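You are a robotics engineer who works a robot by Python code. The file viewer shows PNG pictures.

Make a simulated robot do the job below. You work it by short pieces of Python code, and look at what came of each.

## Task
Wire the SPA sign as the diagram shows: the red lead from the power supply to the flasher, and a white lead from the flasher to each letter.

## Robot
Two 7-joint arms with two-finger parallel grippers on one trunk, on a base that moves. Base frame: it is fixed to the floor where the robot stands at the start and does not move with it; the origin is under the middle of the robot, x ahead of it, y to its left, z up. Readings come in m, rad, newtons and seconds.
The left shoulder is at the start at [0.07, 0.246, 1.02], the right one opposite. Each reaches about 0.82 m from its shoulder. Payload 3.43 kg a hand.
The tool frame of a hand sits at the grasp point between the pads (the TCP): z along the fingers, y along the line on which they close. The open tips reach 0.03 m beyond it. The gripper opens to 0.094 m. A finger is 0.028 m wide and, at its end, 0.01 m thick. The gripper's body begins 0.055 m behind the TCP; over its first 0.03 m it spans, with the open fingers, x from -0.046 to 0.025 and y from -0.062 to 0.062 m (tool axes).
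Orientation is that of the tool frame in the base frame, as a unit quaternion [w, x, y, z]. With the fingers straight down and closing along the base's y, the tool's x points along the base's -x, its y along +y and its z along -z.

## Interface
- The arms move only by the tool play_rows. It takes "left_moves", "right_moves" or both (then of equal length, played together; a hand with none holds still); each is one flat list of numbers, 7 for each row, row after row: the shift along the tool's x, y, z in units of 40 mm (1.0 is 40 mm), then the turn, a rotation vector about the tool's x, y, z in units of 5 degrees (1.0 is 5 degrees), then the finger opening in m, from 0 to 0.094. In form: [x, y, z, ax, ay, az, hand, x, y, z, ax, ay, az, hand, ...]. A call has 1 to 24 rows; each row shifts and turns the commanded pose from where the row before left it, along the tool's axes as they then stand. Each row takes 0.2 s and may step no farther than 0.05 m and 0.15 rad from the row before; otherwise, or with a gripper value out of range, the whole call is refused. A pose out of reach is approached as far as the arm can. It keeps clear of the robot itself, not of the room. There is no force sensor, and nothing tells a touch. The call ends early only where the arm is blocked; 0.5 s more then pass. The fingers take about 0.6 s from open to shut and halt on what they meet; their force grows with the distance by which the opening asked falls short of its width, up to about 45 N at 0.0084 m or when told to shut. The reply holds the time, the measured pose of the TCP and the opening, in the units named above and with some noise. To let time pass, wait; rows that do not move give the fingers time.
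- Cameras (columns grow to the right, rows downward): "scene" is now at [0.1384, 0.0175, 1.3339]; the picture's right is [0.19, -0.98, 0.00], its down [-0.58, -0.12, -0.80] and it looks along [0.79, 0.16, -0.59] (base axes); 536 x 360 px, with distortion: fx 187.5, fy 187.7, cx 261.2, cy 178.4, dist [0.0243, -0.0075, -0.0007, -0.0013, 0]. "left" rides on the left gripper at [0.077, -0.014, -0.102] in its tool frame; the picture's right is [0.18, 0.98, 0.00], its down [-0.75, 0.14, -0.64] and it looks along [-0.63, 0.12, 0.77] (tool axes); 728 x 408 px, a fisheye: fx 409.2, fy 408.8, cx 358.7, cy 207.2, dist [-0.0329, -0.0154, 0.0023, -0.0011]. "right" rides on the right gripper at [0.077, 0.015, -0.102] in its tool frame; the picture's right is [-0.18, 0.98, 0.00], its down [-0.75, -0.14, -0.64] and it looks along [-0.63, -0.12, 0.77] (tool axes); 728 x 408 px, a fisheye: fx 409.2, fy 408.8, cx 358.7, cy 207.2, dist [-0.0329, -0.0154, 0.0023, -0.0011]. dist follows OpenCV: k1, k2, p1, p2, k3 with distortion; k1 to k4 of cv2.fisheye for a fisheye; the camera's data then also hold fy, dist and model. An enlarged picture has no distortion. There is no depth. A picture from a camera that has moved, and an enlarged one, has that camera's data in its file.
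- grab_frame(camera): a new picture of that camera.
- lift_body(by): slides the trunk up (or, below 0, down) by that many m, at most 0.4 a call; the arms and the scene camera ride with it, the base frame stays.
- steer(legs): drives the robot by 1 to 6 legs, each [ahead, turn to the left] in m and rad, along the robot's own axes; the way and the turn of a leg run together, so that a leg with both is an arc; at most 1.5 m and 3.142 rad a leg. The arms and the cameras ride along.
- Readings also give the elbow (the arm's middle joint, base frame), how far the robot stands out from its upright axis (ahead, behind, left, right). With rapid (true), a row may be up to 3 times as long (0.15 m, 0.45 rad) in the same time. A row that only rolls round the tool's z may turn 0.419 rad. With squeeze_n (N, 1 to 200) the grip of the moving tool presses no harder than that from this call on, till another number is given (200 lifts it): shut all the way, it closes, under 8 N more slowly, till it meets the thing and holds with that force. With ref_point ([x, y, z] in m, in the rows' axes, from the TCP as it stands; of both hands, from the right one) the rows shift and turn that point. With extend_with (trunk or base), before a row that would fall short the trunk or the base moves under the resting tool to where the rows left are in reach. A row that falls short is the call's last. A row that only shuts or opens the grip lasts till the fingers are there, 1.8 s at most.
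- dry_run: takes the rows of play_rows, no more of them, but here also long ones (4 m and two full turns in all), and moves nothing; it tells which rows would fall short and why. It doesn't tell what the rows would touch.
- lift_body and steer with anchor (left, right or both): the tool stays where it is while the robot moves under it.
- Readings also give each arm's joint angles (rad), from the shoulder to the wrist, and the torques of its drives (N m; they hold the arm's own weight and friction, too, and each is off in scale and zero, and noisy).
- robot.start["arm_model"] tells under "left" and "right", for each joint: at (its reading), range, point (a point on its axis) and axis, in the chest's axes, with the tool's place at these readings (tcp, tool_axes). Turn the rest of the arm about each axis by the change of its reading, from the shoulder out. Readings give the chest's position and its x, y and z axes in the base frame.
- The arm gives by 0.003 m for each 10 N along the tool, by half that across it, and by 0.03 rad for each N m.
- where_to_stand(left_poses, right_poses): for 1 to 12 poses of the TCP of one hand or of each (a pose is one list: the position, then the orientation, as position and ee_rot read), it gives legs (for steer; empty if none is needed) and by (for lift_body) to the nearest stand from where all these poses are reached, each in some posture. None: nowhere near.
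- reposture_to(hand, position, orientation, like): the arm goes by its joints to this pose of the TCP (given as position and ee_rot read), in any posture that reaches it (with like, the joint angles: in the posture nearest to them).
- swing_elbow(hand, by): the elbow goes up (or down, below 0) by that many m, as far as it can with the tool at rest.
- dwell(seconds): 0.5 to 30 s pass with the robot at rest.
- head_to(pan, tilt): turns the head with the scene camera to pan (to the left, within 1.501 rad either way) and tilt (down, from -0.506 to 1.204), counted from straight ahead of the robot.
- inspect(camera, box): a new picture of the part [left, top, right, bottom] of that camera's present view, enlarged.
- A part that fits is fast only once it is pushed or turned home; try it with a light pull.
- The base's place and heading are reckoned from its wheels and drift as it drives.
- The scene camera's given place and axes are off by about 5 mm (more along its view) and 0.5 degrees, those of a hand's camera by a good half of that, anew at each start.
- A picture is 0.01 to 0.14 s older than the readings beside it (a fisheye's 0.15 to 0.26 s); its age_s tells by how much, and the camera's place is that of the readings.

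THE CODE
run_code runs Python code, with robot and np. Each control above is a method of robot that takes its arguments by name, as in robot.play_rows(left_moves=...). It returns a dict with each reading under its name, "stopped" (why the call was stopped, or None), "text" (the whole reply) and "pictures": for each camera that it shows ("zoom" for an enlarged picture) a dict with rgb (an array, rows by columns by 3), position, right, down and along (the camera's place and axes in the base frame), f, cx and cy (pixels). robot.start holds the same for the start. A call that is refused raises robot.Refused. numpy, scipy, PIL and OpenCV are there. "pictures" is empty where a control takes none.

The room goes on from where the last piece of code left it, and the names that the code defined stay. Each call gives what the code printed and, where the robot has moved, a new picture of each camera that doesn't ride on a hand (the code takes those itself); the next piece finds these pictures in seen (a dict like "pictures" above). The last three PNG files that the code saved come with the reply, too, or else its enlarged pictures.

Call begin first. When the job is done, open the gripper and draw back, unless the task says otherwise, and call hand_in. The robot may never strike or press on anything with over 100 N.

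Request:
begin()

```text
The code runs in /workdir/runs/start0.
time: 0.0
left_position: [0.3198, 0.1618, 1.0255]
left_ee_rot: [0.0, 0.001, 1.0, 0.0]
left_gripper_width: 0.0941
left_joint angles: [2.539, 0.955, 1.26, 2.238, 1.628, 2.016, -2.592]
left_joint torques: [7.14, -1.62, 3.47, -8.18, -0.05, 0.09, -0.15]
left_elbow: [0.1826, 0.4665, 1.1715]
right_position: [0.3807, -0.1855, 1.0421]
right_ee_rot: [0.001, -0.001, 1.0, 0.002]
right_gripper_width: 0.0943
right_joint angles: [2.902, 0.735, 0.745, 2.032, -0.136, -1.796, 1.408]
right_joint torques: [13.06, -3.47, 4.02, -5.64, 0.13, -0.03, -0.18]
right_elbow: [0.1444, -0.4265, 1.2356]
trunk travel left (down, up): [-0.6, 0.24]
robot x, y, heading: [-0.0017, 0.0011, 0.003]
stands out: [0.435, 0.272, 0.536, 0.503]
chest position: [0.0001, -0.0002, 1.0204]
chest axes: [[1.0, 0.0, -0.0001], [0.0, 1.0, 0.0], [0.0001, 0.0, 1.0]]
head pan, tilt: [0.195, 0.637]
at 0 s; pictures: scene
```

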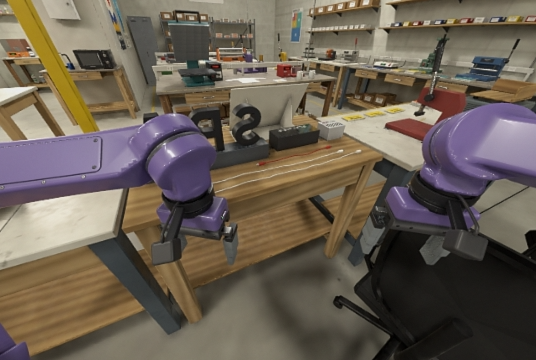

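```python
import numpy as np, cv2
from PIL import Image
print(robot.start.keys())
print(robot.start['arm_model'])
r=robot.inspect(camera='scene',box=[170,70,390,217])
print(r['text'])
Image.fromarray(r['pictures']['zoom']['rgb']).save('z.png')
print({k:v for k,v in r['pictures']['zoom'].items() if k!='rgb'}, r['pictures']['zoom']['rgb'].shape)
for c in ['left','right']:
    r=robot.grab_frame(camera=c)
    Image.fromarray(r['pictures'][c]['rgb']).save(c+'.png')
    print({k:v for k,v in r['pictures'][c].items() if k!='rgb'})
```

```text
dict_keys(['stopped', 'text', 'time', 'left_position', 'left_ee_rot', 'left_gripper_width', 'left_joint angles', 'left_joint torques', 'left_elbow', 'right_position', 'right_ee_rot', 'right_gripper_width', 'right_joint angles', 'right_joint torques', 'right_elbow', 'trunk travel left (down, up)', 'robot x, y, heading', 'stands out', 'chest position', 'chest axes', 'head pan, tilt', 'pictures', 'arm_model'])
{'left': {'at': [2.53928, 0.9547, 1.26013, 2.23681, 1.62752, 2.01655, -2.59129], 'range': [[-1.15192, 2.96706], [-0.40143, 2.56563], [-2.56563, 2.56563], [0.03491, 2.51327], [-2.86234, 2.86234], [-2.86234, 2.86234], [-3.00197, 3.00197]], 'point': [[0.0699, 0.1771, 0.0001], [0.0699, 0.2463, 0.0001], [0.0983, 0.3172, 0.0414], [0.1852, 0.4663, 0.1518], [0.2421, 0.3749, 0.1793], [0.3199, 0.1619, 0.196], [0.3199, 0.1619, 0.141]], 'axis': [[0.0, -1.0, 0.0], [-0.8241, 0.0, 0.5664], [-0.3273, -0.8162, -0.4762], [0.6433, 0.1767, -0.7449], [-0.342, 0.9368, -0.0732], [0.4527, 0.7382, 0.5001], [0.0, 0.0001, 1.0]], 'slides': [False, False, False, False, False, False, False], 'tcp': [0.3199, 0.1619, 0.006], 'tool_axes': [[-1.0, -0.0002, 0.0], [-0.0002, 1.0, -0.0001], [0.0, -0.0001, -1.0]]}, 'right': {'at': [2.90178, 0.73496, 0.7456, 2.03174, -0.13648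, -1.79612, 1.40918], 'range': [[-1.15192, 2.96706], [-0.40143, 2.56563], [-2.56563, 2.56563], [0.03491, 2.51327], [-2.86234, 2.86234], [-2.86234, 2.86234], [-3.00197, 3.00197]], 'point': [[0.0699, -0.1771, 0.0001], [0.0699, -0.2463, 0.0001], [0.0852, -0.3045, 0.0627], [0.1453, -0.4255, 0.2166], [0.2312, -0.3565, 0.2306], [0.3807, -0.1862, 0.2122], [0.3808, -0.1861, 0.1572]], 'axis': [[0.0, -1.0, 0.0], [0.9714, 0.0, -0.2375], [0.1762, -0.6706, 0.7206], [-0.542, 0.545, 0.6397], [0.6576, 0.749, -0.081], [0.8555, -0.1373, -0.4992], [0.0013, 0.0011, -1.0]], 'slides': [False, False, False, False, False, False, False], 'tcp': [0.381, -0.186, 0.0222], 'tool_axes': [[-1.0, -0.0018, -0.0013], [-0.0018, 1.0, 0.0011], [0.0013, 0.0011, -1.0]]}}
2.45 times; it has an f, cx and cy of its own
{'position': array([0.1384, 0.0175, 1.3339]), 'right': array([ 0.1942, -0.981 ,  0.    ]), 'down': array([-0.5836, -0.1155, -0.8038]), 'along': array([ 0.7885,  0.1561, -0.5949]), 'f': 459.1, 'cx': 222.2, 'cy': 262.8, 'age_s': 0.092} (357, 536, 3)
{'position': array([0.2426, 0.1486, 1.127 ]), 'right': array([-1.836e-01,  9.830e-01,  1.000e-04]), 'down': array([0.7535, 0.1406, 0.6422]), 'along': array([ 0.6313,  0.118 , -0.7664]), 'f': 409.2, 'cx': 358.7, 'cy': 207.2, 'fy': 408.8, 'dist': array([-0.0329, -0.0154,  0.0023, -0.0011]), 'model': 'fisheye', 'age_s': 0.203}
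{'position': array([ 0.3041, -0.1719,  1.1428]), 'right': array([1.834e-01, 9.830e-01, 5.000e-04]), 'down': array([ 0.7532, -0.1409,  0.6427]), 'along': array([ 0.6318, -0.1175, -0.7661]), 'f': 409.2, 'cx': 358.7, 'cy': 207.2, 'fy': 408.8, 'dist': array([-0.0329, -0.0154,  0.0023, -0.0011]), 'model': 'fisheye', 'age_s': 0.164}
at 0 s; pictures: z.png, left.png, right.png
```

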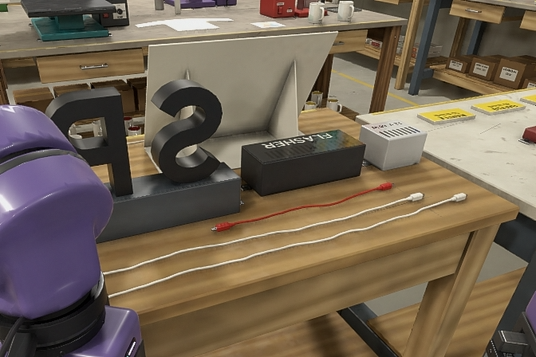

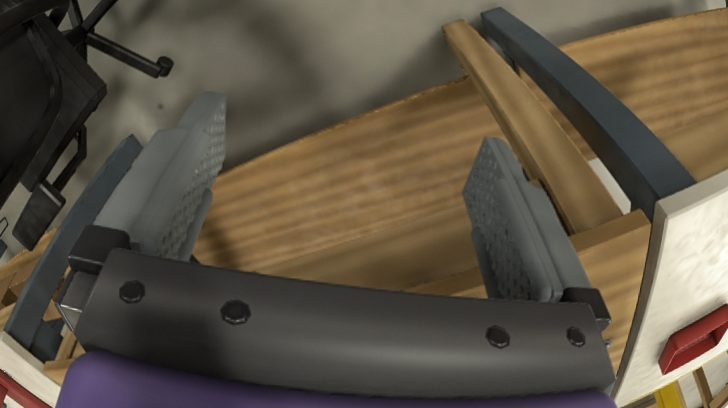

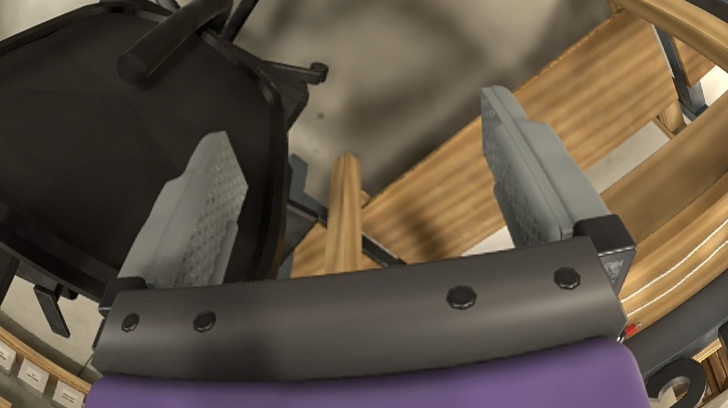

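```python
def save(p,name,scale=1):
    im=Image.fromarray(p['rgb'])
    if scale!=1: im=im.resize((int(im.width*scale),int(im.height*scale)),Image.LANCZOS)
    im.save(name)
pan_pics={}
for pan,tilt in [(1.3,0.5),(0.5,0.4),(-0.4,0.5),(-1.3,0.5)]:
    r=robot.head_to(pan=pan,tilt=tilt)
    p=robot.grab_frame(camera='scene')['pictures']['scene']
    pan_pics[(pan,tilt)]=p
    print({k:v for k,v in p.items() if k!='rgb'})
ks=list(pan_pics)
a=np.vstack([np.hstack([pan_pics[ks[0]]['rgb'],pan_pics[ks[1]]['rgb']]),np.hstack([pan_pics[ks[2]]['rgb'],pan_pics[ks[3]]['rgb']])])
Image.fromarray(a).resize((1608,1080),Image.LANCZOS).save('pan.png')
print(r['text'])
```

```text
{'position': array([0.0753, 0.0907, 1.3468]), 'right': array([ 9.635e-01, -2.677e-01, -1.000e-04]), 'down': array([-0.1278, -0.4599, -0.8787]), 'along': array([ 0.2352,  0.8467, -0.4773]), 'f': 187.5, 'cx': 261.2, 'cy': 178.4, 'fy': 187.7, 'dist': array([ 0.0243, -0.0075, -0.0007, -0.0013,  0.    ]), 'model': 'radial', 'age_s': 0.103}
{'position': array([0.1342, 0.046 , 1.356 ]), 'right': array([ 0.48  , -0.8773,  0.    ]), 'down': array([-0.3424, -0.1873, -0.9207]), 'along': array([ 0.8077,  0.442 , -0.3903]), 'f': 187.5, 'cx': 261.2, 'cy': 178.4, 'fy': 187.7, 'dist': array([ 0.0243, -0.0075, -0.0007, -0.0013,  0.    ]), 'model': 'radial', 'age_s': 0.103}
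{'position': array([ 0.1368, -0.0365,  1.3468]), 'right': array([-0.3879, -0.9217,  0.    ]), 'down': array([-0.4404,  0.1853, -0.8785]), 'along': array([ 0.8097, -0.3408, -0.4778]), 'f': 187.5, 'cx': 261.2, 'cy': 178.4, 'fy': 187.7, 'dist': array([ 0.0243, -0.0075, -0.0007, -0.0013,  0.    ]), 'model': 'radial', 'age_s': 0.107}
{'position': array([ 0.0753, -0.0907,  1.3468]), 'right': array([-9.634e-01, -2.679e-01,  1.000e-04]), 'down': array([-0.1281,  0.4603, -0.8785]), 'along': array([ 0.2353, -0.8464, -0.4778]), 'f': 187.5, 'cx': 261.2, 'cy': 178.4, 'fy': 187.7, 'dist': array([ 0.0243, -0.0075, -0.0007, -0.0013,  0.    ]), 'model': 'radial', 'age_s': 0.11}
time: 6.5
left_position: [0.3198, 0.1618, 1.0255]
left_ee_rot: [0.0, 0.001, 1.0, 0.0]
left_gripper_width: 0.0941
left_joint angles: [2.539, 0.955, 1.26, 2.238, 1.628, 2.016, -2.592]
left_joint torques: [6.95, -1.68, 3.46, -8.17, -0.06, 0.1, -0.16]
left_elbow: [0.1826, 0.4665, 1.1715]
right_position: [0.3807, -0.1856, 1.0421]
right_ee_rot: [0.001, -0.001, 1.0, 0.002]
right_gripper_width: 0.0943
right_joint angles: [2.902, 0.735, 0.745, 2.032, -0.136, -1.796, 1.408]
right_joint torques: [13.02, -3.45, 4.09, -5.66, 0.12, -0.04, -0.17]
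right_elbow: [0.1444, -0.4265, 1.2356]
trunk travel left (down, up): [-0.6, 0.24]
robot x, y, heading: [-0.0017, 0.0011, 0.003]
stands out: [0.435, 0.272, 0.536, 0.503]
chest position: [0.0001, -0.0002, 1.0204]
chest axes: [[1.0, 0.0, -0.0001], [0.0, 1.0, 0.0], [0.0001, 0.0, 1.0]]
head pan, tilt: [-1.3, 0.497]
at 6 s; pictures: scene, pan.png
```

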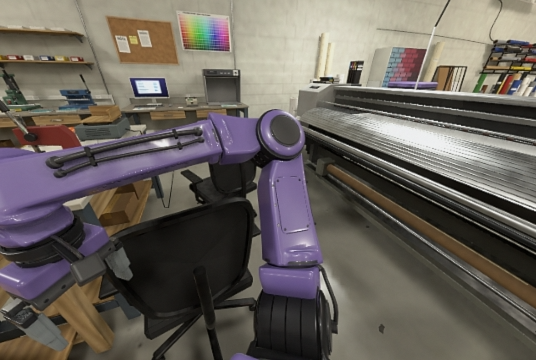

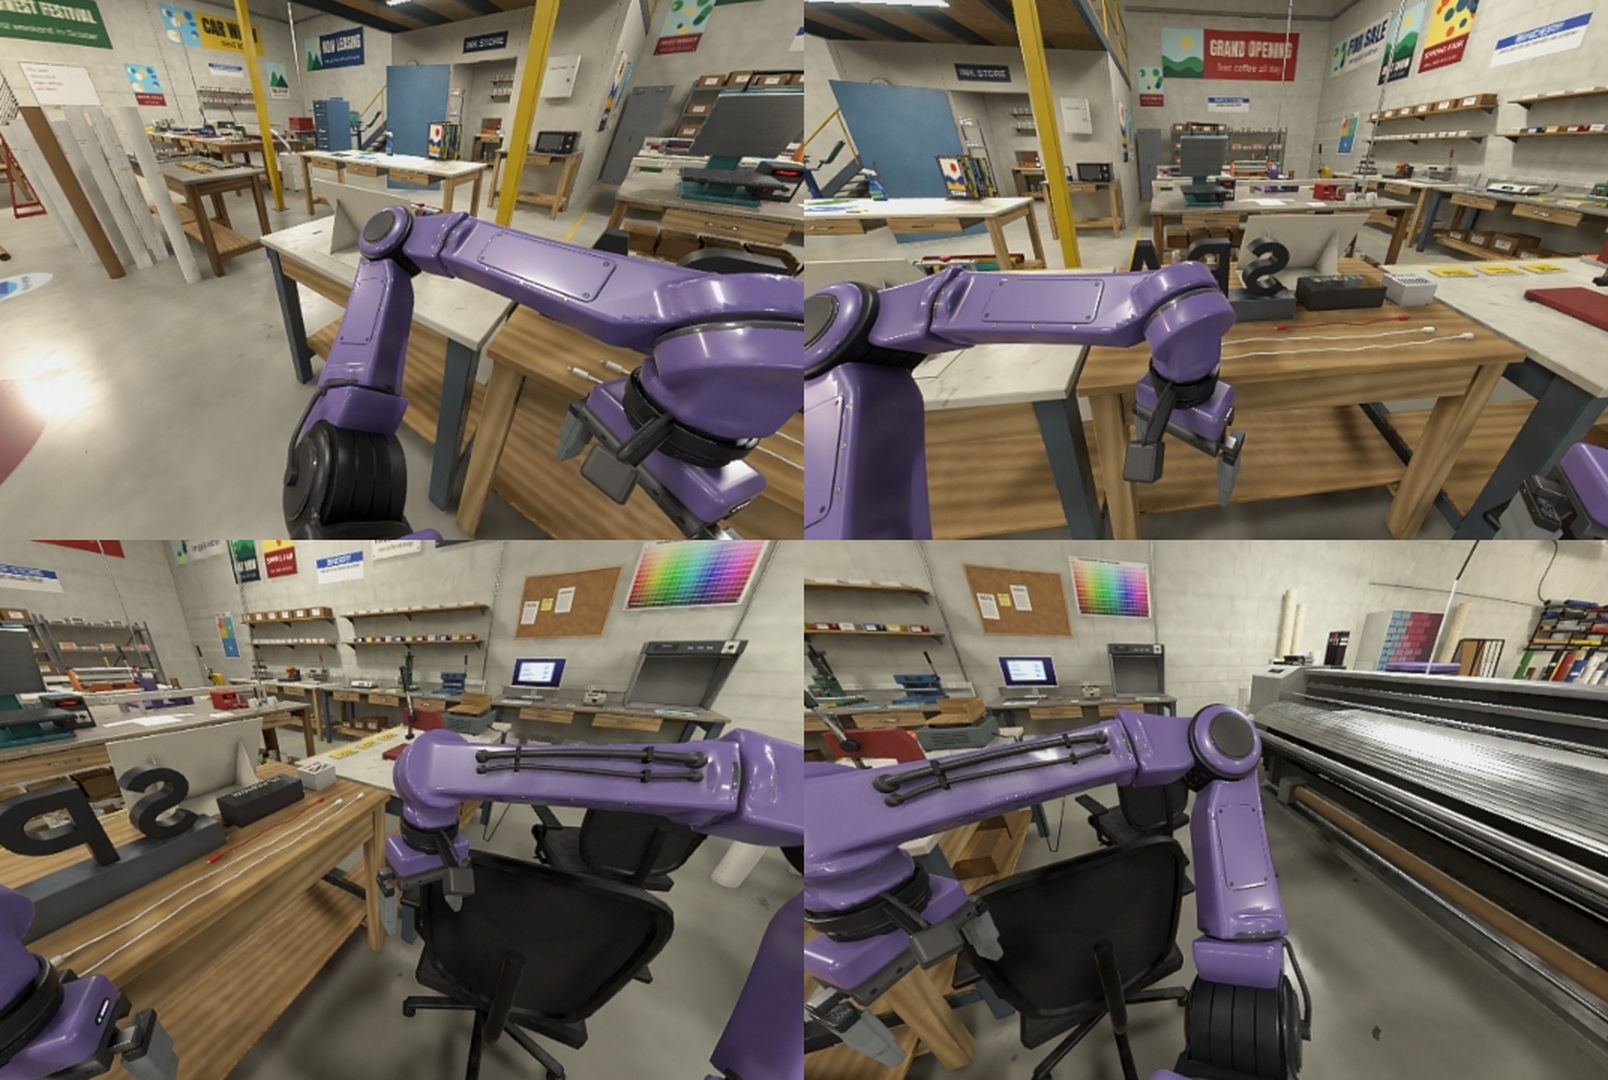

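```python
from scipy.spatial.transform import Rotation as Rot
import time
ST={}
def upd(r):
    for k,v in r.items():
        if k not in('pictures','text'): ST[k]=v
    return r
upd(r)
def q2R(q): return Rot.from_quat([q[1],q[2],q[3],q[0]]).as_matrix()
def R2q(R):
    x,y,z,w=Rot.from_matrix(R).as_quat(); return [w,x,y,z]
def pose(h): return np.array(ST[h+'_position'],float), q2R(ST[h+'_ee_rot'])
def KD(p):
    K=np.array([[p['f'],0,p['cx']],[0,p.get('fy',p['f']),p['cy']],[0,0,1.]])
    return K,p.get('dist',None),p.get('model',None)
def camR(p): return np.stack([p['right'],p['down'],p['along']],1)
def ray(p,u,v):
    K,D,m=KD(p); pt=np.array([[[u,v]]],float)
    if m=='fisheye': xy=cv2.fisheye.undistortPoints(pt,K,np.array(D,float))[0,0]
    elif m=='radial': xy=cv2.undistortPoints(pt,K,np.array(D,float))[0,0]
    else: xy=np.array([(u-K[0,2])/K[0,0],(v-K[1,2])/K[1,1]])
    d=camR(p)@np.array([xy[0],xy[1],1.]); return np.array(p['position'],float), d/np.linalg.norm(d)
def proj(p,X):
    X=np.atleast_2d(np.array(X,float)); K,D,m=KD(p)
    Xc=(X-p['position'])@np.linalg.inv(camR(p)).T
    if m=='fisheye': uv=cv2.fisheye.projectPoints(Xc[None],np.zeros(3),np.zeros(3),K,np.array(D,float))[0][0]
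    elif m=='radial': uv=cv2.projectPoints(Xc,np.zeros(3),np.zeros(3),K,np.array(D,float))[0][:,0]
    else: uv=np.stack([Xc[:,0]/Xc[:,2]*K[0,0]+K[0,2],Xc[:,1]/Xc[:,2]*K[1,1]+K[1,2]],1)
    return uv
def onz(p,u,v,z):
    o,d=ray(p,u,v); return o+d*(z-o[2])/d[2]
def tri(obs):
    A=np.zeros((3,3));b=np.zeros(3);rs=[]
    for p,u,v in obs:
        o,d=ray(p,u,v);M=np.eye(3)-np.outer(d,d);A+=M;b+=M@o;rs.append((o,M))
    X=np.linalg.solve(A,b)
    return X,[round(float(np.linalg.norm(M@(X-o))),4) for o,M in rs]
def grab(c): 
    r=upd(robot.grab_frame(camera=c)); return r['pictures'][c]
def zoom(c,box):
    r=upd(robot.inspect(camera=c,box=[int(b) for b in box])); return r['pictures']['zoom']
np.set_printoptions(precision=4,suppress=True)
r=upd(robot.head_to(pan=0.3,tilt=0.6))
s0=grab('scene')
r=upd(robot.swing_elbow(hand='left',by=-0.25)); print(r['stopped'],r['left_elbow'])
r=upd(robot.lift_body(by=0.23)); print(r['text'])
s1=grab('scene'); save(s1,'a.png',2)
z1=zoom('scene',[150,90,390,251]); save(z1,'b.png',2)
```

```text
None [0.2748, 0.4517, 1.0465]
time: 13.8
left_position: [0.32, 0.1617, 1.2553]
left_ee_rot: [0.0, 0.001, 1.0, 0.0]
left_gripper_width: 0.0941
left_joint angles: [1.621, 0.853, 2.203, 2.236, 0.766, 2.85, -2.911]
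left_joint torques: [9.28, 0.6, 3.48, -5.35, 0.03, 0.19, -0.2]
left_elbow: [0.2812, 0.4497, 1.2763]
right_position: [0.3813, -0.1861, 1.2713]
right_ee_rot: [0.0, -0.001, 1.0, 0.002]
right_gripper_width: 0.0943
right_joint angles: [2.904, 0.737, 0.745, 2.032, -0.134, -1.801, 1.41]
right_joint torques: [13.61, -4.09, 4.2, -5.83, 0.24, -0.13, -0.17]
right_elbow: [0.1436, -0.4261, 1.464]
trunk travel left (down, up): [-0.83, 0.01]
robot x, y, heading: [-0.0017, 0.0011, 0.003]
stands out: [0.435, 0.272, 0.524, 0.504]
chest position: [-0.0007, 0.0002, 1.2489]
chest axes: [[1.0, 0.0, -0.0001], [0.0, 1.0, 0.0], [0.0001, 0.0, 1.0]]
head pan, tilt: [0.298, 0.602]
at 14 s; pictures: scene, a.png, b.png
```

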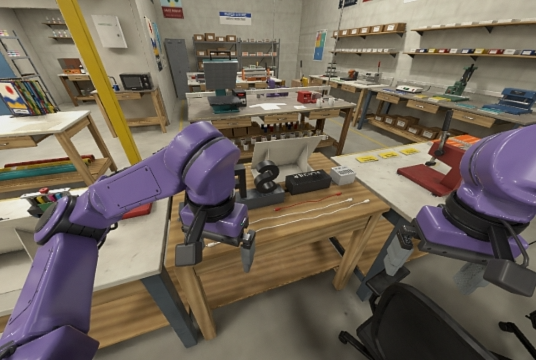

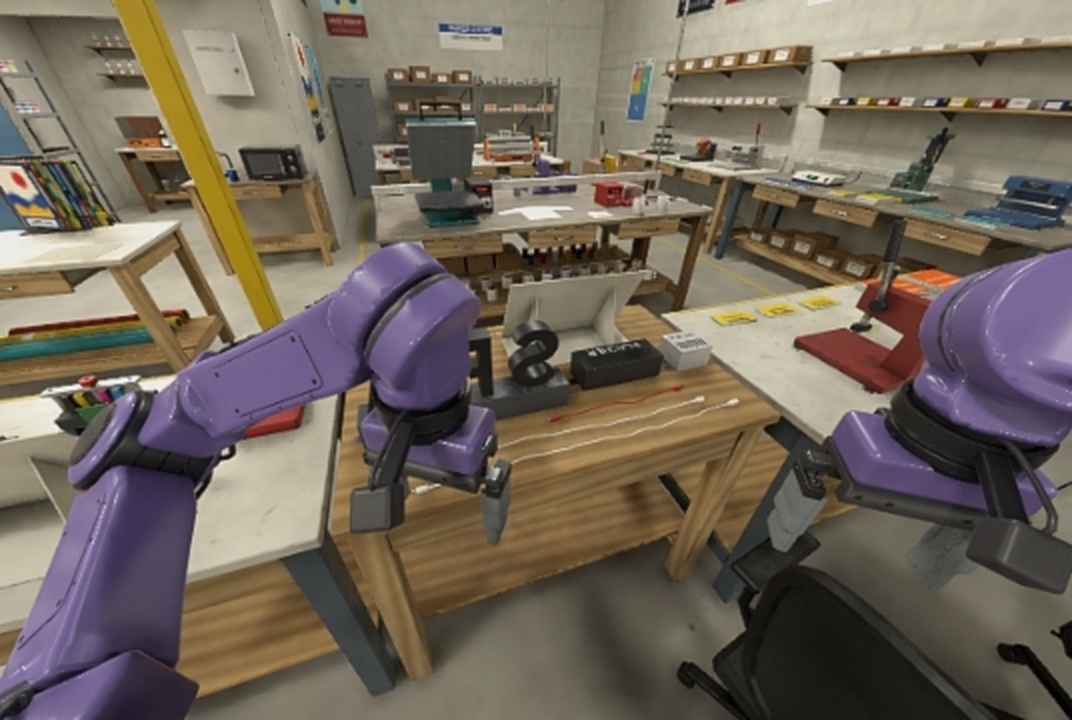

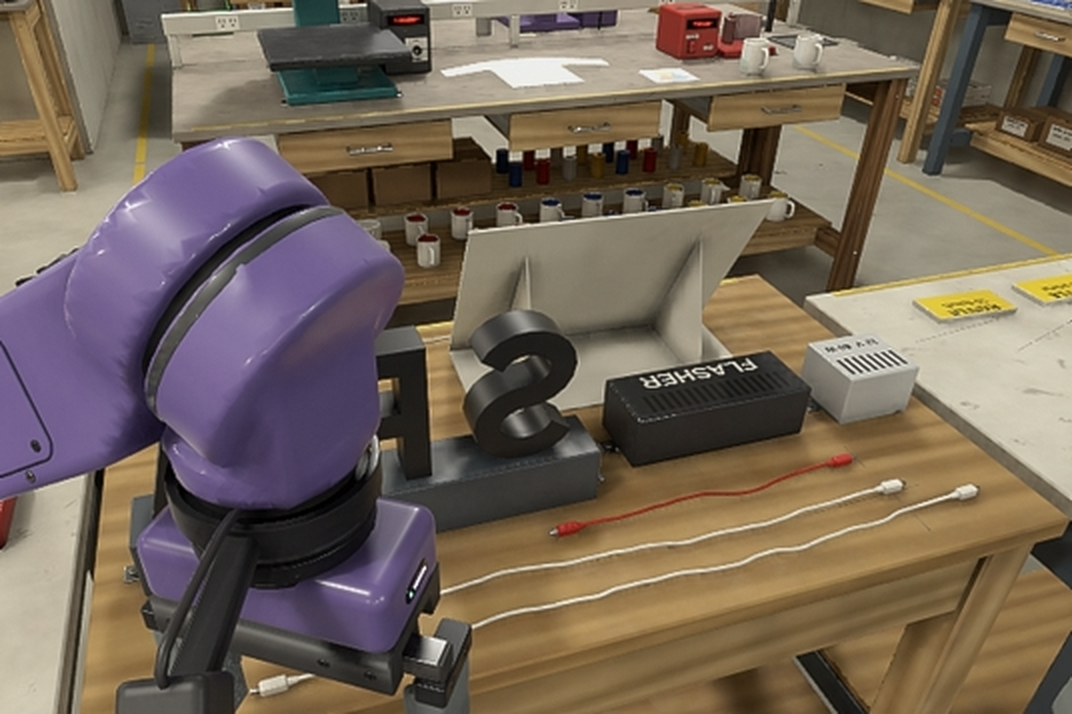

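```python
def slerpR(R0,R1,t):
    return R0@Rot.from_rotvec(Rot.from_matrix(R0.T@R1).as_rotvec()*t).as_matrix()
CMD={}
def rows_for(p0,R0,wps,step=0.04,astep=0.13,n_force=None):
    # wps: list of (p,R,grip[,nrows])
    rows=[];p,R=p0.copy(),R0.copy()
    for w in wps:
        p1,R1,g=np.array(w[0],float),w[1],w[2]
        ang=np.linalg.norm(Rot.from_matrix(R.T@R1).as_rotvec())
        n=max(1,int(np.ceil(np.linalg.norm(p1-p)/step-1e-9)),int(np.ceil(ang/astep-1e-9)))
        if len(w)>3 and w[3]: n=max(n,w[3])
        pa,Ra=p.copy(),R.copy()
        for i in range(1,n+1):
            pn=pa+(p1-pa)*i/n;Rn=slerpR(Ra,R1,i/n)
            d=R.T@(pn-p)/0.04;a=Rot.from_matrix(R.T@Rn).as_rotvec()/np.radians(5)
            rows.append([*d,*a,g]);p,R=pn,Rn
    return rows
GR={'left':0.094,'right':0.094}
def move(h,p=None,R=None,g=None,step=0.04,astep=0.13,n=None,verbose=True,**kw):
    p0,R0=pose(h)
    p=p0 if p is None else np.array(p,float); R=R0 if R is None else R; g=GR[h] if g is None else g
    return path(h,[(p,R,g,n)],step,astep,verbose,**kw)
def path(h,wps,step=0.04,astep=0.13,verbose=True,**kw):
    p0,R0=pose(h)
    rows=rows_for(p0,R0,wps,step,astep)
    for i in range(0,len(rows),24):
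        ch=rows[i:i+24]
        r=upd(robot.play_rows(**{h+'_moves':[float(x) for row in ch for x in row]},**kw))
        GR[h]=ch[-1][6]
        if r['stopped']: break
    p1,R1=pose(h)
    if verbose or r['stopped']:
        print(h,'stopped:',r['stopped'],'pos',p1,'err',(p1-np.array(wps[-1][0])).round(4),'aerr',round(float(np.linalg.norm(Rot.from_matrix(R1.T@wps[-1][1]).as_rotvec())),3),'w',ST[h+'_gripper_width'])
    return r
def dry(h,wps):
    p0,R0=pose(h)
    rows=rows_for(p0,R0,wps,0.15,0.4)
    return robot.dry_run(**{h+'_moves':[float(x) for row in rows[:24] for x in row]})['text']
def Rzx(z,x):
    z=np.array(z,float);z/=np.linalg.norm(z);x=np.array(x,float);x=x-z*(x@z);x/=np.linalg.norm(x)
    return np.stack([x,np.cross(z,x),z],1)
save(s0,'a.png',2)
```

```text
at 14 s; pictures: a.png
```

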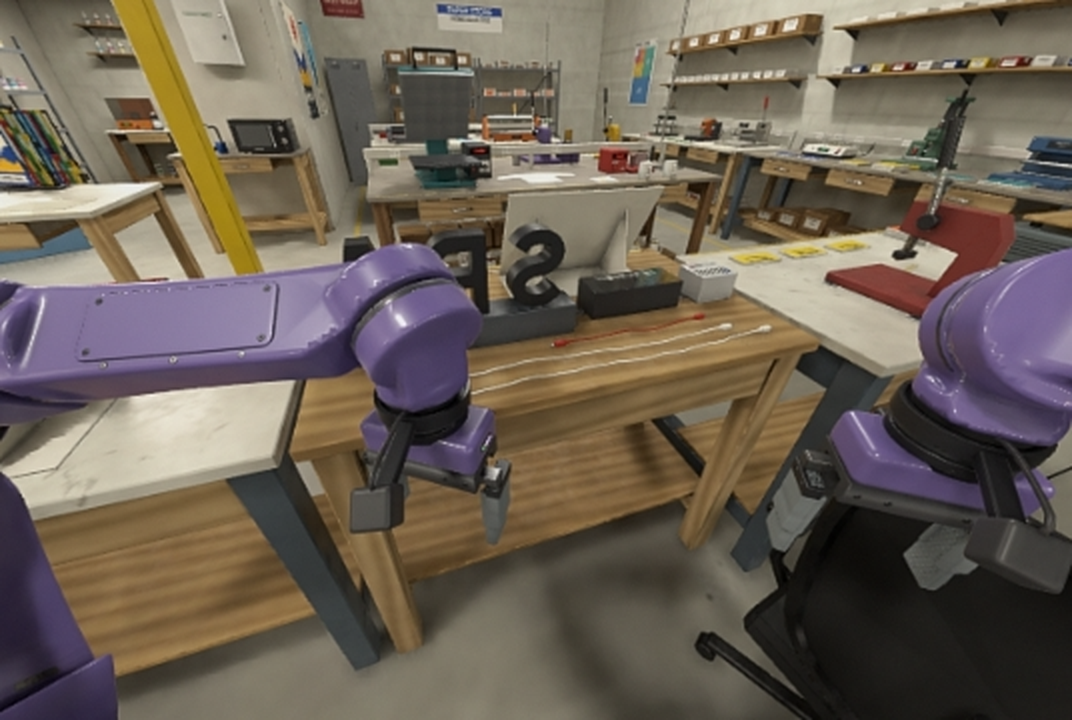

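```python
def h2(u,v): return ((u+0.5)/2-0.5,(v+0.5)/2-0.5)
pts={'near right corner':((820,341),(781,416)),'red R':((700,317),(679,388)),'red L':((558,343),(556,419)),'white1 R':((725,326),(698,399)),'white2 R':((766,328),(733,402)),
'board TL':((508,194),(513,284)),'board TR':((666,186),(644,272)),'near left':((291,452),(330,530)),'S top':((537,223),(533,320)), 'legfoot R':((694,550),(675,580)),'legfoot L':((405,652),(415,680))}
for k,(a,b) in pts.items():
    print(k,*tri([(s0,*h2(*a)),(s1,*h2(*b))]))
```

```text
near right corner [ 1.0259 -0.4009  0.8839] [0.0007, 0.0007]
red R [ 1.068  -0.1529  0.8846] [0.0006, 0.0006]
red L [0.8295 0.1554 0.8947] [0.0035, 0.0035]
white1 R [ 1.0226 -0.2007  0.8921] [0.0016, 0.0016]
white2 R [ 1.031  -0.2872  0.8966] [0.0017, 0.0017]
board TL [1.0451 0.339  1.1491] [0.0041, 0.0041]
board TR [ 1.2267 -0.0092  1.1537] [0.0063, 0.0063]
near left [0.4354 0.5232 0.8491] [0.0004, 0.0004]
S top [0.9122 0.2372 1.124 ] [0.0025, 0.0025]
legfoot R [ 0.9706 -0.3215  0.0687] [0.007, 0.007]
legfoot L [ 0.4514  0.4964 -0.0406] [0.0032, 0.0032]
at 14 s; pictures: none, as the robot has not moved
```

```python
p,R=pose('left')
print(dry('left',[([0.15,0.42,1.05],R,0.094)]))
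print(dry('left',[([0.25,0.35,1.0],R,0.094)]))
print(dry('right',[([0.25,-0.2,1.05],pose('right')[1],0.094)]))
```

```text
left hand would fall short: row 1, 2, 3 (row 1: joint 4 at its end (1 is at the shoulder); short by 0.031 m and 0.0 rad; the last pose is in reach with the trunk moved by -0.2 m; with extend_with the robot looks for a place from which the rows are in reach)
left hand would fall short: row 2, 3 (row 2: joint 4 at its end (1 is at the shoulder); short by 0.108 m and 0.0 rad; the last pose is in reach with the trunk moved by -0.25 m; with extend_with the robot looks for a place from which the rows are in reach)
right hand would fall short: row 2 (row 2: joint 4 at its end (1 is at the shoulder); short by 0.106 m and 0.0 rad; the last pose is in reach with the trunk moved by -0.2 m; with extend_with the robot looks for a place from which the rows are in reach)
at 14 s; pictures: scene
```

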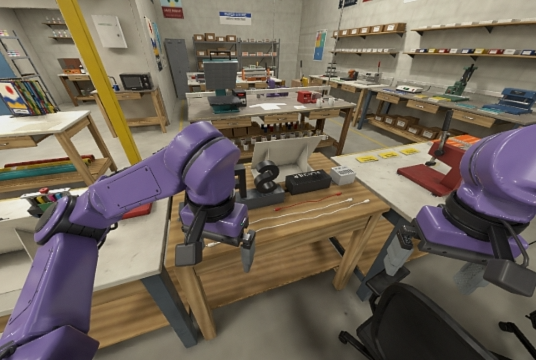

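```python
p,R=pose('left')
Rl=Rot.from_euler('z',0.8).as_matrix()@R
print(dry('left',[([0.22,0.55,1.2],Rl,0.094)]))
r=move('left',[0.22,0.55,1.2],Rl)
print(r['text'])
s2=grab('scene')
z=zoom('scene',[160,130,280,260]); save(z,'a.png',2); print(z['rgb'].shape)
z=zoom('scene',[270,140,370,207]); save(z,'b.png',2)
z=zoom('scene',[160,110,400,271]); save(z,'c.png',2)
```

```text
left hand would fall short: row 2, 3 (row 2: joint 3, 7 at its end (1 is at the shoulder); short by 0.021 m and 0.035 rad; another posture of the arm reaches the last pose; with extend_with the robot looks for a place from which the rows are in reach)
left stopped: None pos [0.2604 0.3954 1.2241] err [ 0.0404 -0.1546  0.0241] aerr 0.305 w 0.0941
time: 17.0
left_position: [0.2604, 0.3954, 1.2241]
left_ee_rot: [0.005, -0.244, 0.97, 0.001]
left_gripper_width: 0.0941
left_joint angles: [1.047, 2.231, 2.559, 2.381, 1.475, 2.087, -3.011]
left_joint torques: [0.63, 5.95, 3.63, -7.36, 0.0, 0.18, -0.18]
left_elbow: [-0.0589, 0.4849, 1.3545]
left hand out of reach, approached as far as the arm can: row 7 (row 7: joint 3, 7 at its end (1 is at the shoulder); short by 0.013 m and 0.017 rad)
right_position: [0.382, -0.1868, 1.2718]
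right_ee_rot: [0.001, -0.001, 1.0, 0.002]
right_gripper_width: 0.0943
right_joint angles: [2.899, 0.737, 0.747, 2.033, -0.141, -1.794, 1.41]
right_joint torques: [13.16, -3.68, 4.08, -5.65, 0.12, -0.03, -0.17]
right_elbow: [0.1458, -0.4284, 1.4656]
left joints allow a turn about the tool's z of: [0.0, -6.283]
trunk travel left (down, up): [-0.83, 0.01]
robot x, y, heading: [-0.0017, 0.0011, 0.003]
stands out: [0.435, 0.272, 0.562, 0.503]
chest position: [-0.0001, 0.0005, 1.252]
chest axes: [[1.0, 0.0, 0.0002], [0.0, 1.0, -0.0001], [-0.0002, 0.0001, 1.0]]
head pan, tilt: [0.298, 0.602]
(357, 536, 3)
at 17 s; pictures: scene, a.png, b.png, c.png
```

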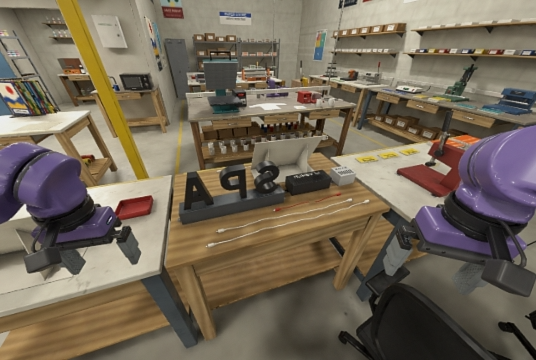

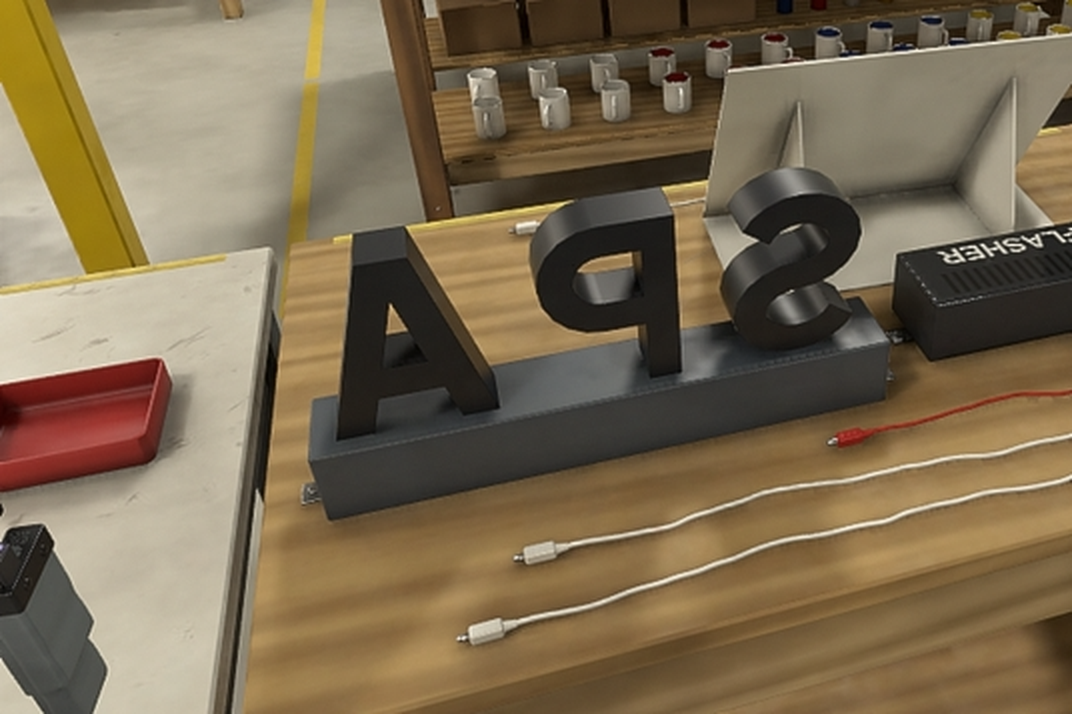

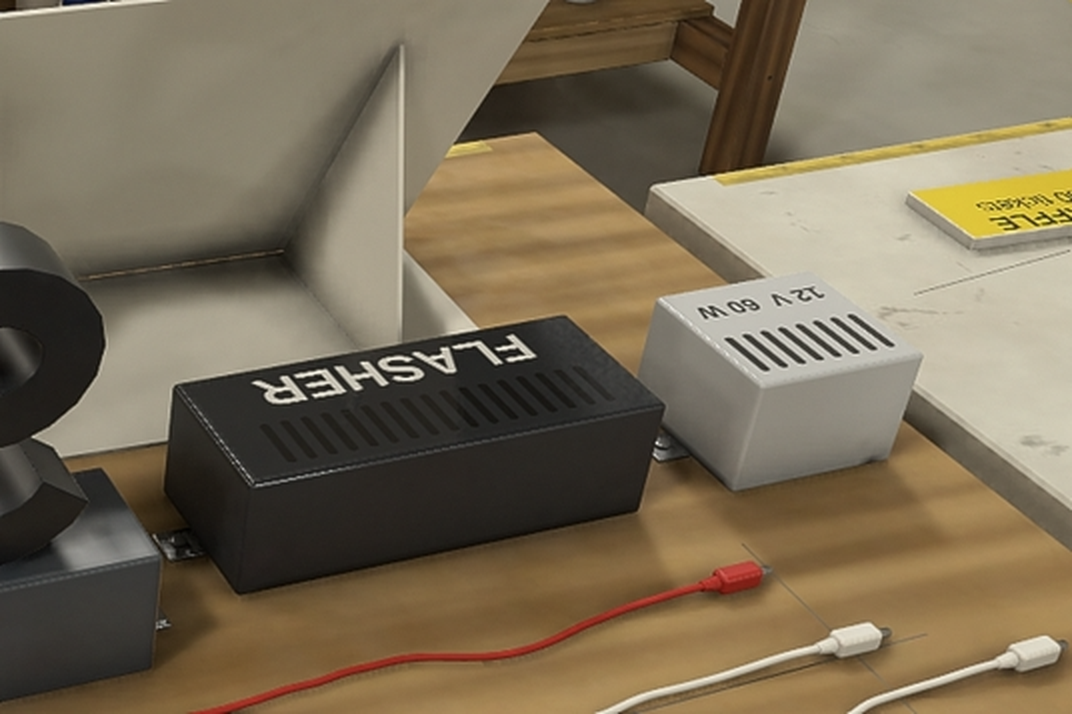

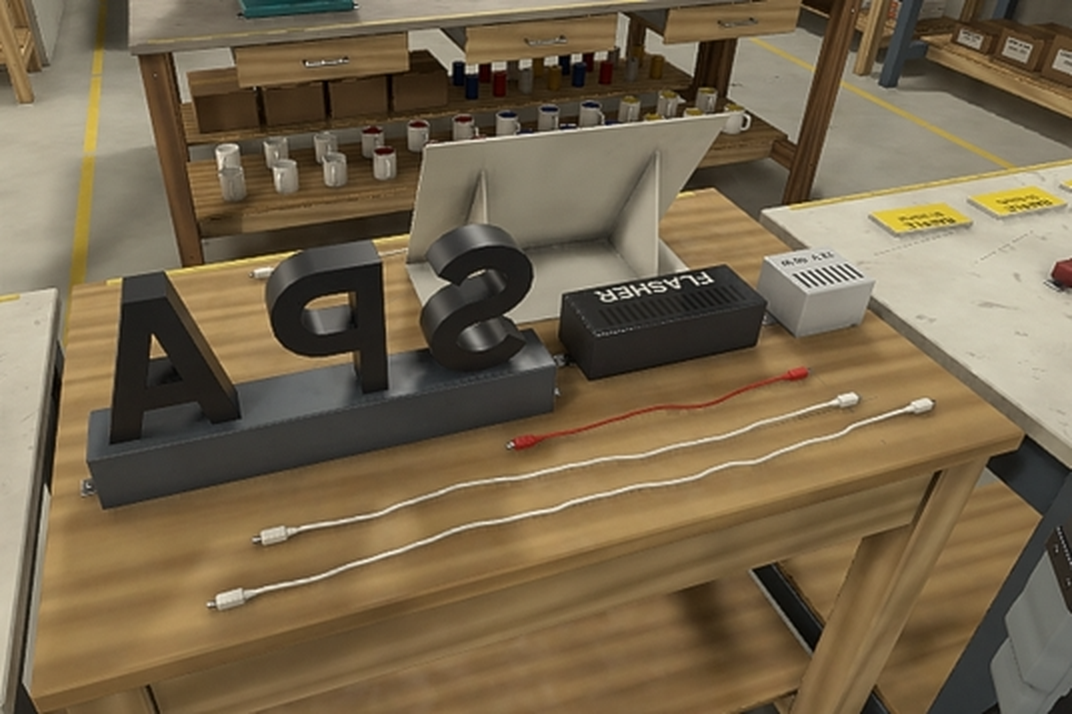

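```python
def ortho(p,z,o,ex,ey,xr,yr,res,grid=0.1):
    # image: horizontal = ex (to the right), vertical up = ey
    xs=np.arange(xr[0],xr[1],res);ys=np.arange(yr[1],yr[0],-res)
    XX,YY=np.meshgrid(xs,ys)
    P=np.array([o[0],o[1],z])+XX[...,None]*np.array([*ex[:2],0])+YY[...,None]*np.array([*ey[:2],0])
    Pf=P.reshape(-1,3)
    uv=proj(p,Pf).reshape(*XX.shape,2).astype(np.float32)
    dd=(Pf-p['position']);cs=(dd@p['along'])/np.linalg.norm(dd,axis=1)
    uv[(cs<0.45).reshape(XX.shape)]=-100
    im=cv2.remap(p['rgb'],uv[...,0],uv[...,1],cv2.INTER_CUBIC)
    if grid: im=drawgrid(im,xr,yr,res,grid)
    return im
def drawgrid(im,xr,yr,res,grid):
    im=im.copy();ov=im.copy()
    for x in np.arange(np.ceil(xr[0]/grid-1e-6),xr[1]/grid)*grid:
        u=int(round((x-xr[0])/res));cv2.line(ov,(u,0),(u,im.shape[0]),(0,255,255),1);cv2.putText(im,'%.3g'%round(x,4),(u+2,12),0,0.4,(255,255,0),1);cv2.putText(ov,'%.3g'%round(x,4),(u+2,12),0,0.4,(255,255,0),1)
    for y in np.arange(np.ceil(yr[0]/grid-1e-6),yr[1]/grid)*grid:
        v=int(round((yr[1]-y)/res));cv2.line(ov,(0,v),(im.shape[1],v),(0,255,255),1);cv2.putText(im,'%.3g'%round(y,4),(2,v-2),0,0.4,(255,255,0),1);cv2.putText(ov,'%.3g'%round(y,4),(2,v-2),0,0.4,(255,255,0),1)
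    return cv2.addWeighted(im,0.7,ov,0.3,0)
zc=z
for nm,(u,v) in {'NL':(30,700),'NR':(1023,437),'FR':(713,188),'FL':(68,284)}.items(): print(nm,onz(zc,*h2(u,v),0.88))
th=0.57;ey=np.array([np.cos(th),np.sin(th)]);ex=np.array([np.sin(th),-np.cos(th)])
Image.fromarray(ortho(zc,0.88,[0,0],ex,ey,[-0.4,1.1],[0.5,1.6],0.0013)).save('a.png')
```

```text
NL [0.4127 0.4926 0.88  ]
NR [ 1.0286 -0.4028  0.88  ]
FR [ 1.5917 -0.0207  0.88  ]
FL [0.9753 0.8917 0.88  ]
at 17 s; pictures: a.png
```

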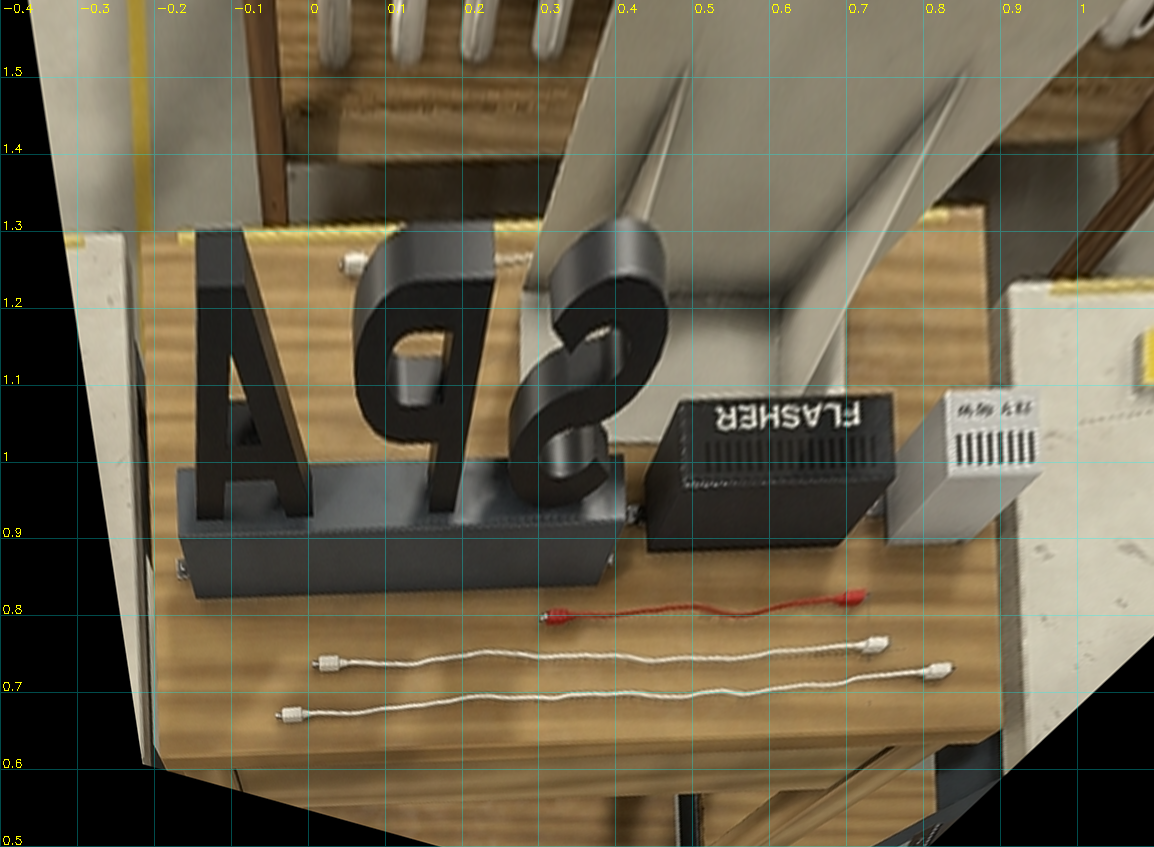

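```python
import datetime; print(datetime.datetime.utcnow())
views=[]
for pan,tilt in [(1.5,0.35),(1.5,0.9),(0.9,0.35),(-0.6,1.1)]:
    upd(robot.head_to(pan=pan,tilt=tilt)); views.append(grab('scene'))
a=np.vstack([np.hstack([views[0]['rgb'],views[2]['rgb']]),np.hstack([views[1]['rgb'],views[3]['rgb']])])
Image.fromarray(a).resize((1608,1080),Image.LANCZOS).save('pan.png')
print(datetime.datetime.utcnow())
```

```text
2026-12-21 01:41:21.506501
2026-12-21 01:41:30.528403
at 24 s; pictures: scene, pan.png
```

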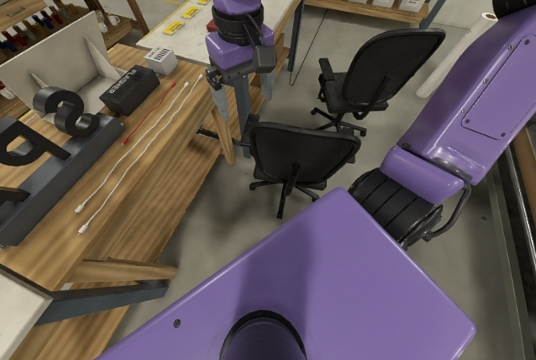

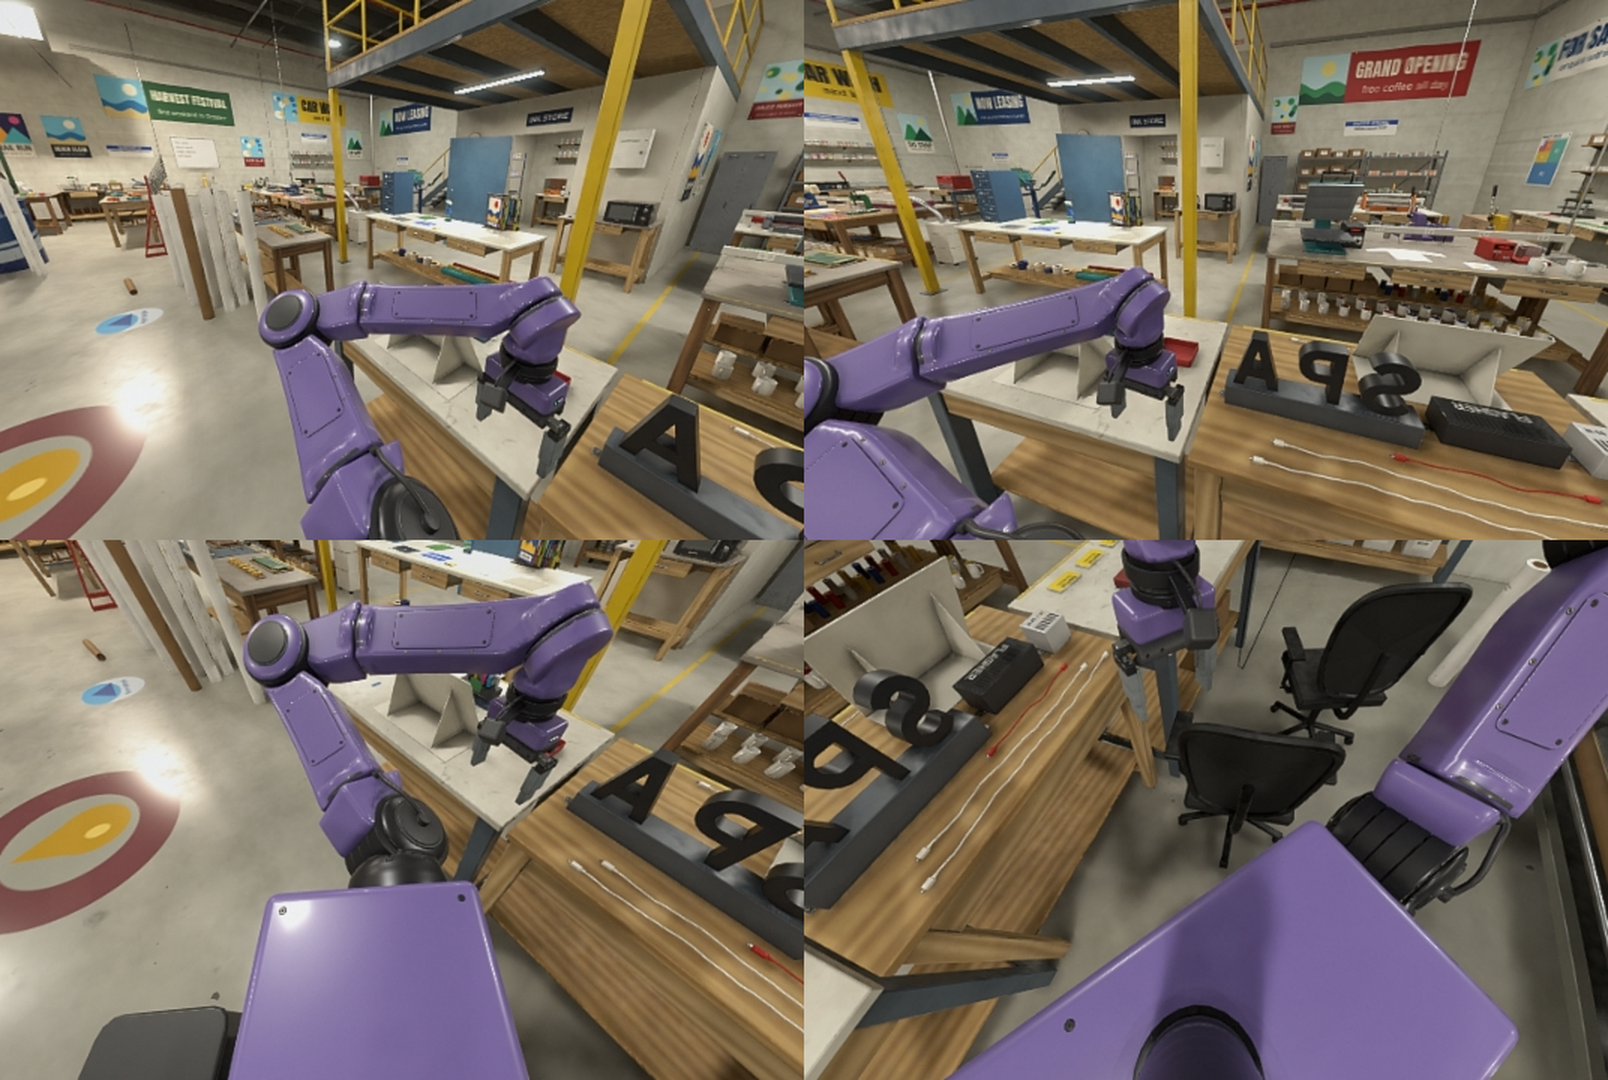

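```python
AM=robot.start['arm_model']
def fk(h,q,full=False):
    m=AM[h];T=np.eye(4);pts=[];axs=[]
    for i in range(7):
        a=np.array(m['axis'][i]);a=a/np.linalg.norm(a);pt=np.array(m['point'][i])
        pts.append(T[:3,:3]@pt+T[:3,3]);axs.append(T[:3,:3]@a)
        R=Rot.from_rotvec(a*(q[i]-m['at'][i])).as_matrix();E=np.eye(4);E[:3,:3]=R;E[:3,3]=pt-R@pt
        T=T@E
    p=T[:3,:3]@np.array(m['tcp'])+T[:3,3];R=T[:3,:3]@np.array(m['tool_axes']).T
    return (p,R,np.array(pts),np.array(axs)) if full else (p,R)
def chest():
    return np.array(ST['chest position']),np.array(ST['chest axes']).T
def ik(h,p,R,q0,it=100,margin=0.03):
    rg=np.array(AM[h]['range']);q=np.clip(np.array(q0,float),rg[:,0]+margin,rg[:,1]-margin)
    for _ in range(it):
        pp,RR,pts,axs=fk(h,q,True)
        e=np.r_[p-pp,0.3*Rot.from_matrix(R@RR.T).as_rotvec()]
        if np.linalg.norm(e)<2e-4: return q,True
        J=np.vstack([np.cross(axs,pp-pts).T,0.3*axs.T])
        for k in range(3):
            dq=J.T@np.linalg.solve(J@J.T+1e-4*np.eye(6),e)
            bad=((q<=rg[:,0]+margin+1e-9)&(dq<0))|((q>=rg[:,1]-margin-1e-9)&(dq>0))
            if not bad.any(): break
            J[:,bad]=0
        dq*=min(1,0.4/np.abs(dq).max())
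        q=np.clip(q+dq,rg[:,0]+margin,rg[:,1]-margin)
    return q,False
for h in ['left','right']:
    p,R,pts,_=fk(h,ST[h+'_joint angles'],True);c,C=chest()
    print(C@p+c,pose(h)[0],Rot.from_matrix((C@R).T@pose(h)[1]).as_rotvec(),C@pts[3]+c,ST[h+'_elbow'])
    print(np.linalg.norm(pts[3]-pts[1]),np.linalg.norm(pts[5]-pts[3]))
TH=0.605;ey=np.array([np.cos(TH),np.sin(TH)]);ex=np.array([np.sin(TH),-np.cos(TH)])
ims=[ortho(v,0.0,[0,0],ex,ey,[-4,2.5],[-1.5,4.5],0.008,0.5) for v in [views[0],views[2]]]
Image.fromarray(np.hstack(ims)).save('a.png')
ims=[ortho(v,0.87,[0,0],ex,ey,[-3,2.],[-1.,3.5],0.006,0.5) for v in [views[0],pan_pics[(1.3,0.5)]]]
Image.fromarray(np.hstack(ims)).save('b.png')
```

```text
[0.2592 0.396  1.2255] [0.2607 0.3953 1.2243] [ 0.0006  0.0012 -0.0003] [-0.0601  0.4854  1.3558] [-0.0589, 0.4849, 1.3545]
0.2910457131390508 0.33579293622722656
[ 0.3816 -0.1856  1.2733] [ 0.3823 -0.187   1.2718] [-0.0026  0.0003 -0.0004] [ 0.146  -0.4255  1.468 ] [0.1458, -0.4284, 1.4656]
0.2909811898779273 0.33570374501562245
at 24 s; pictures: a.png, b.png
```

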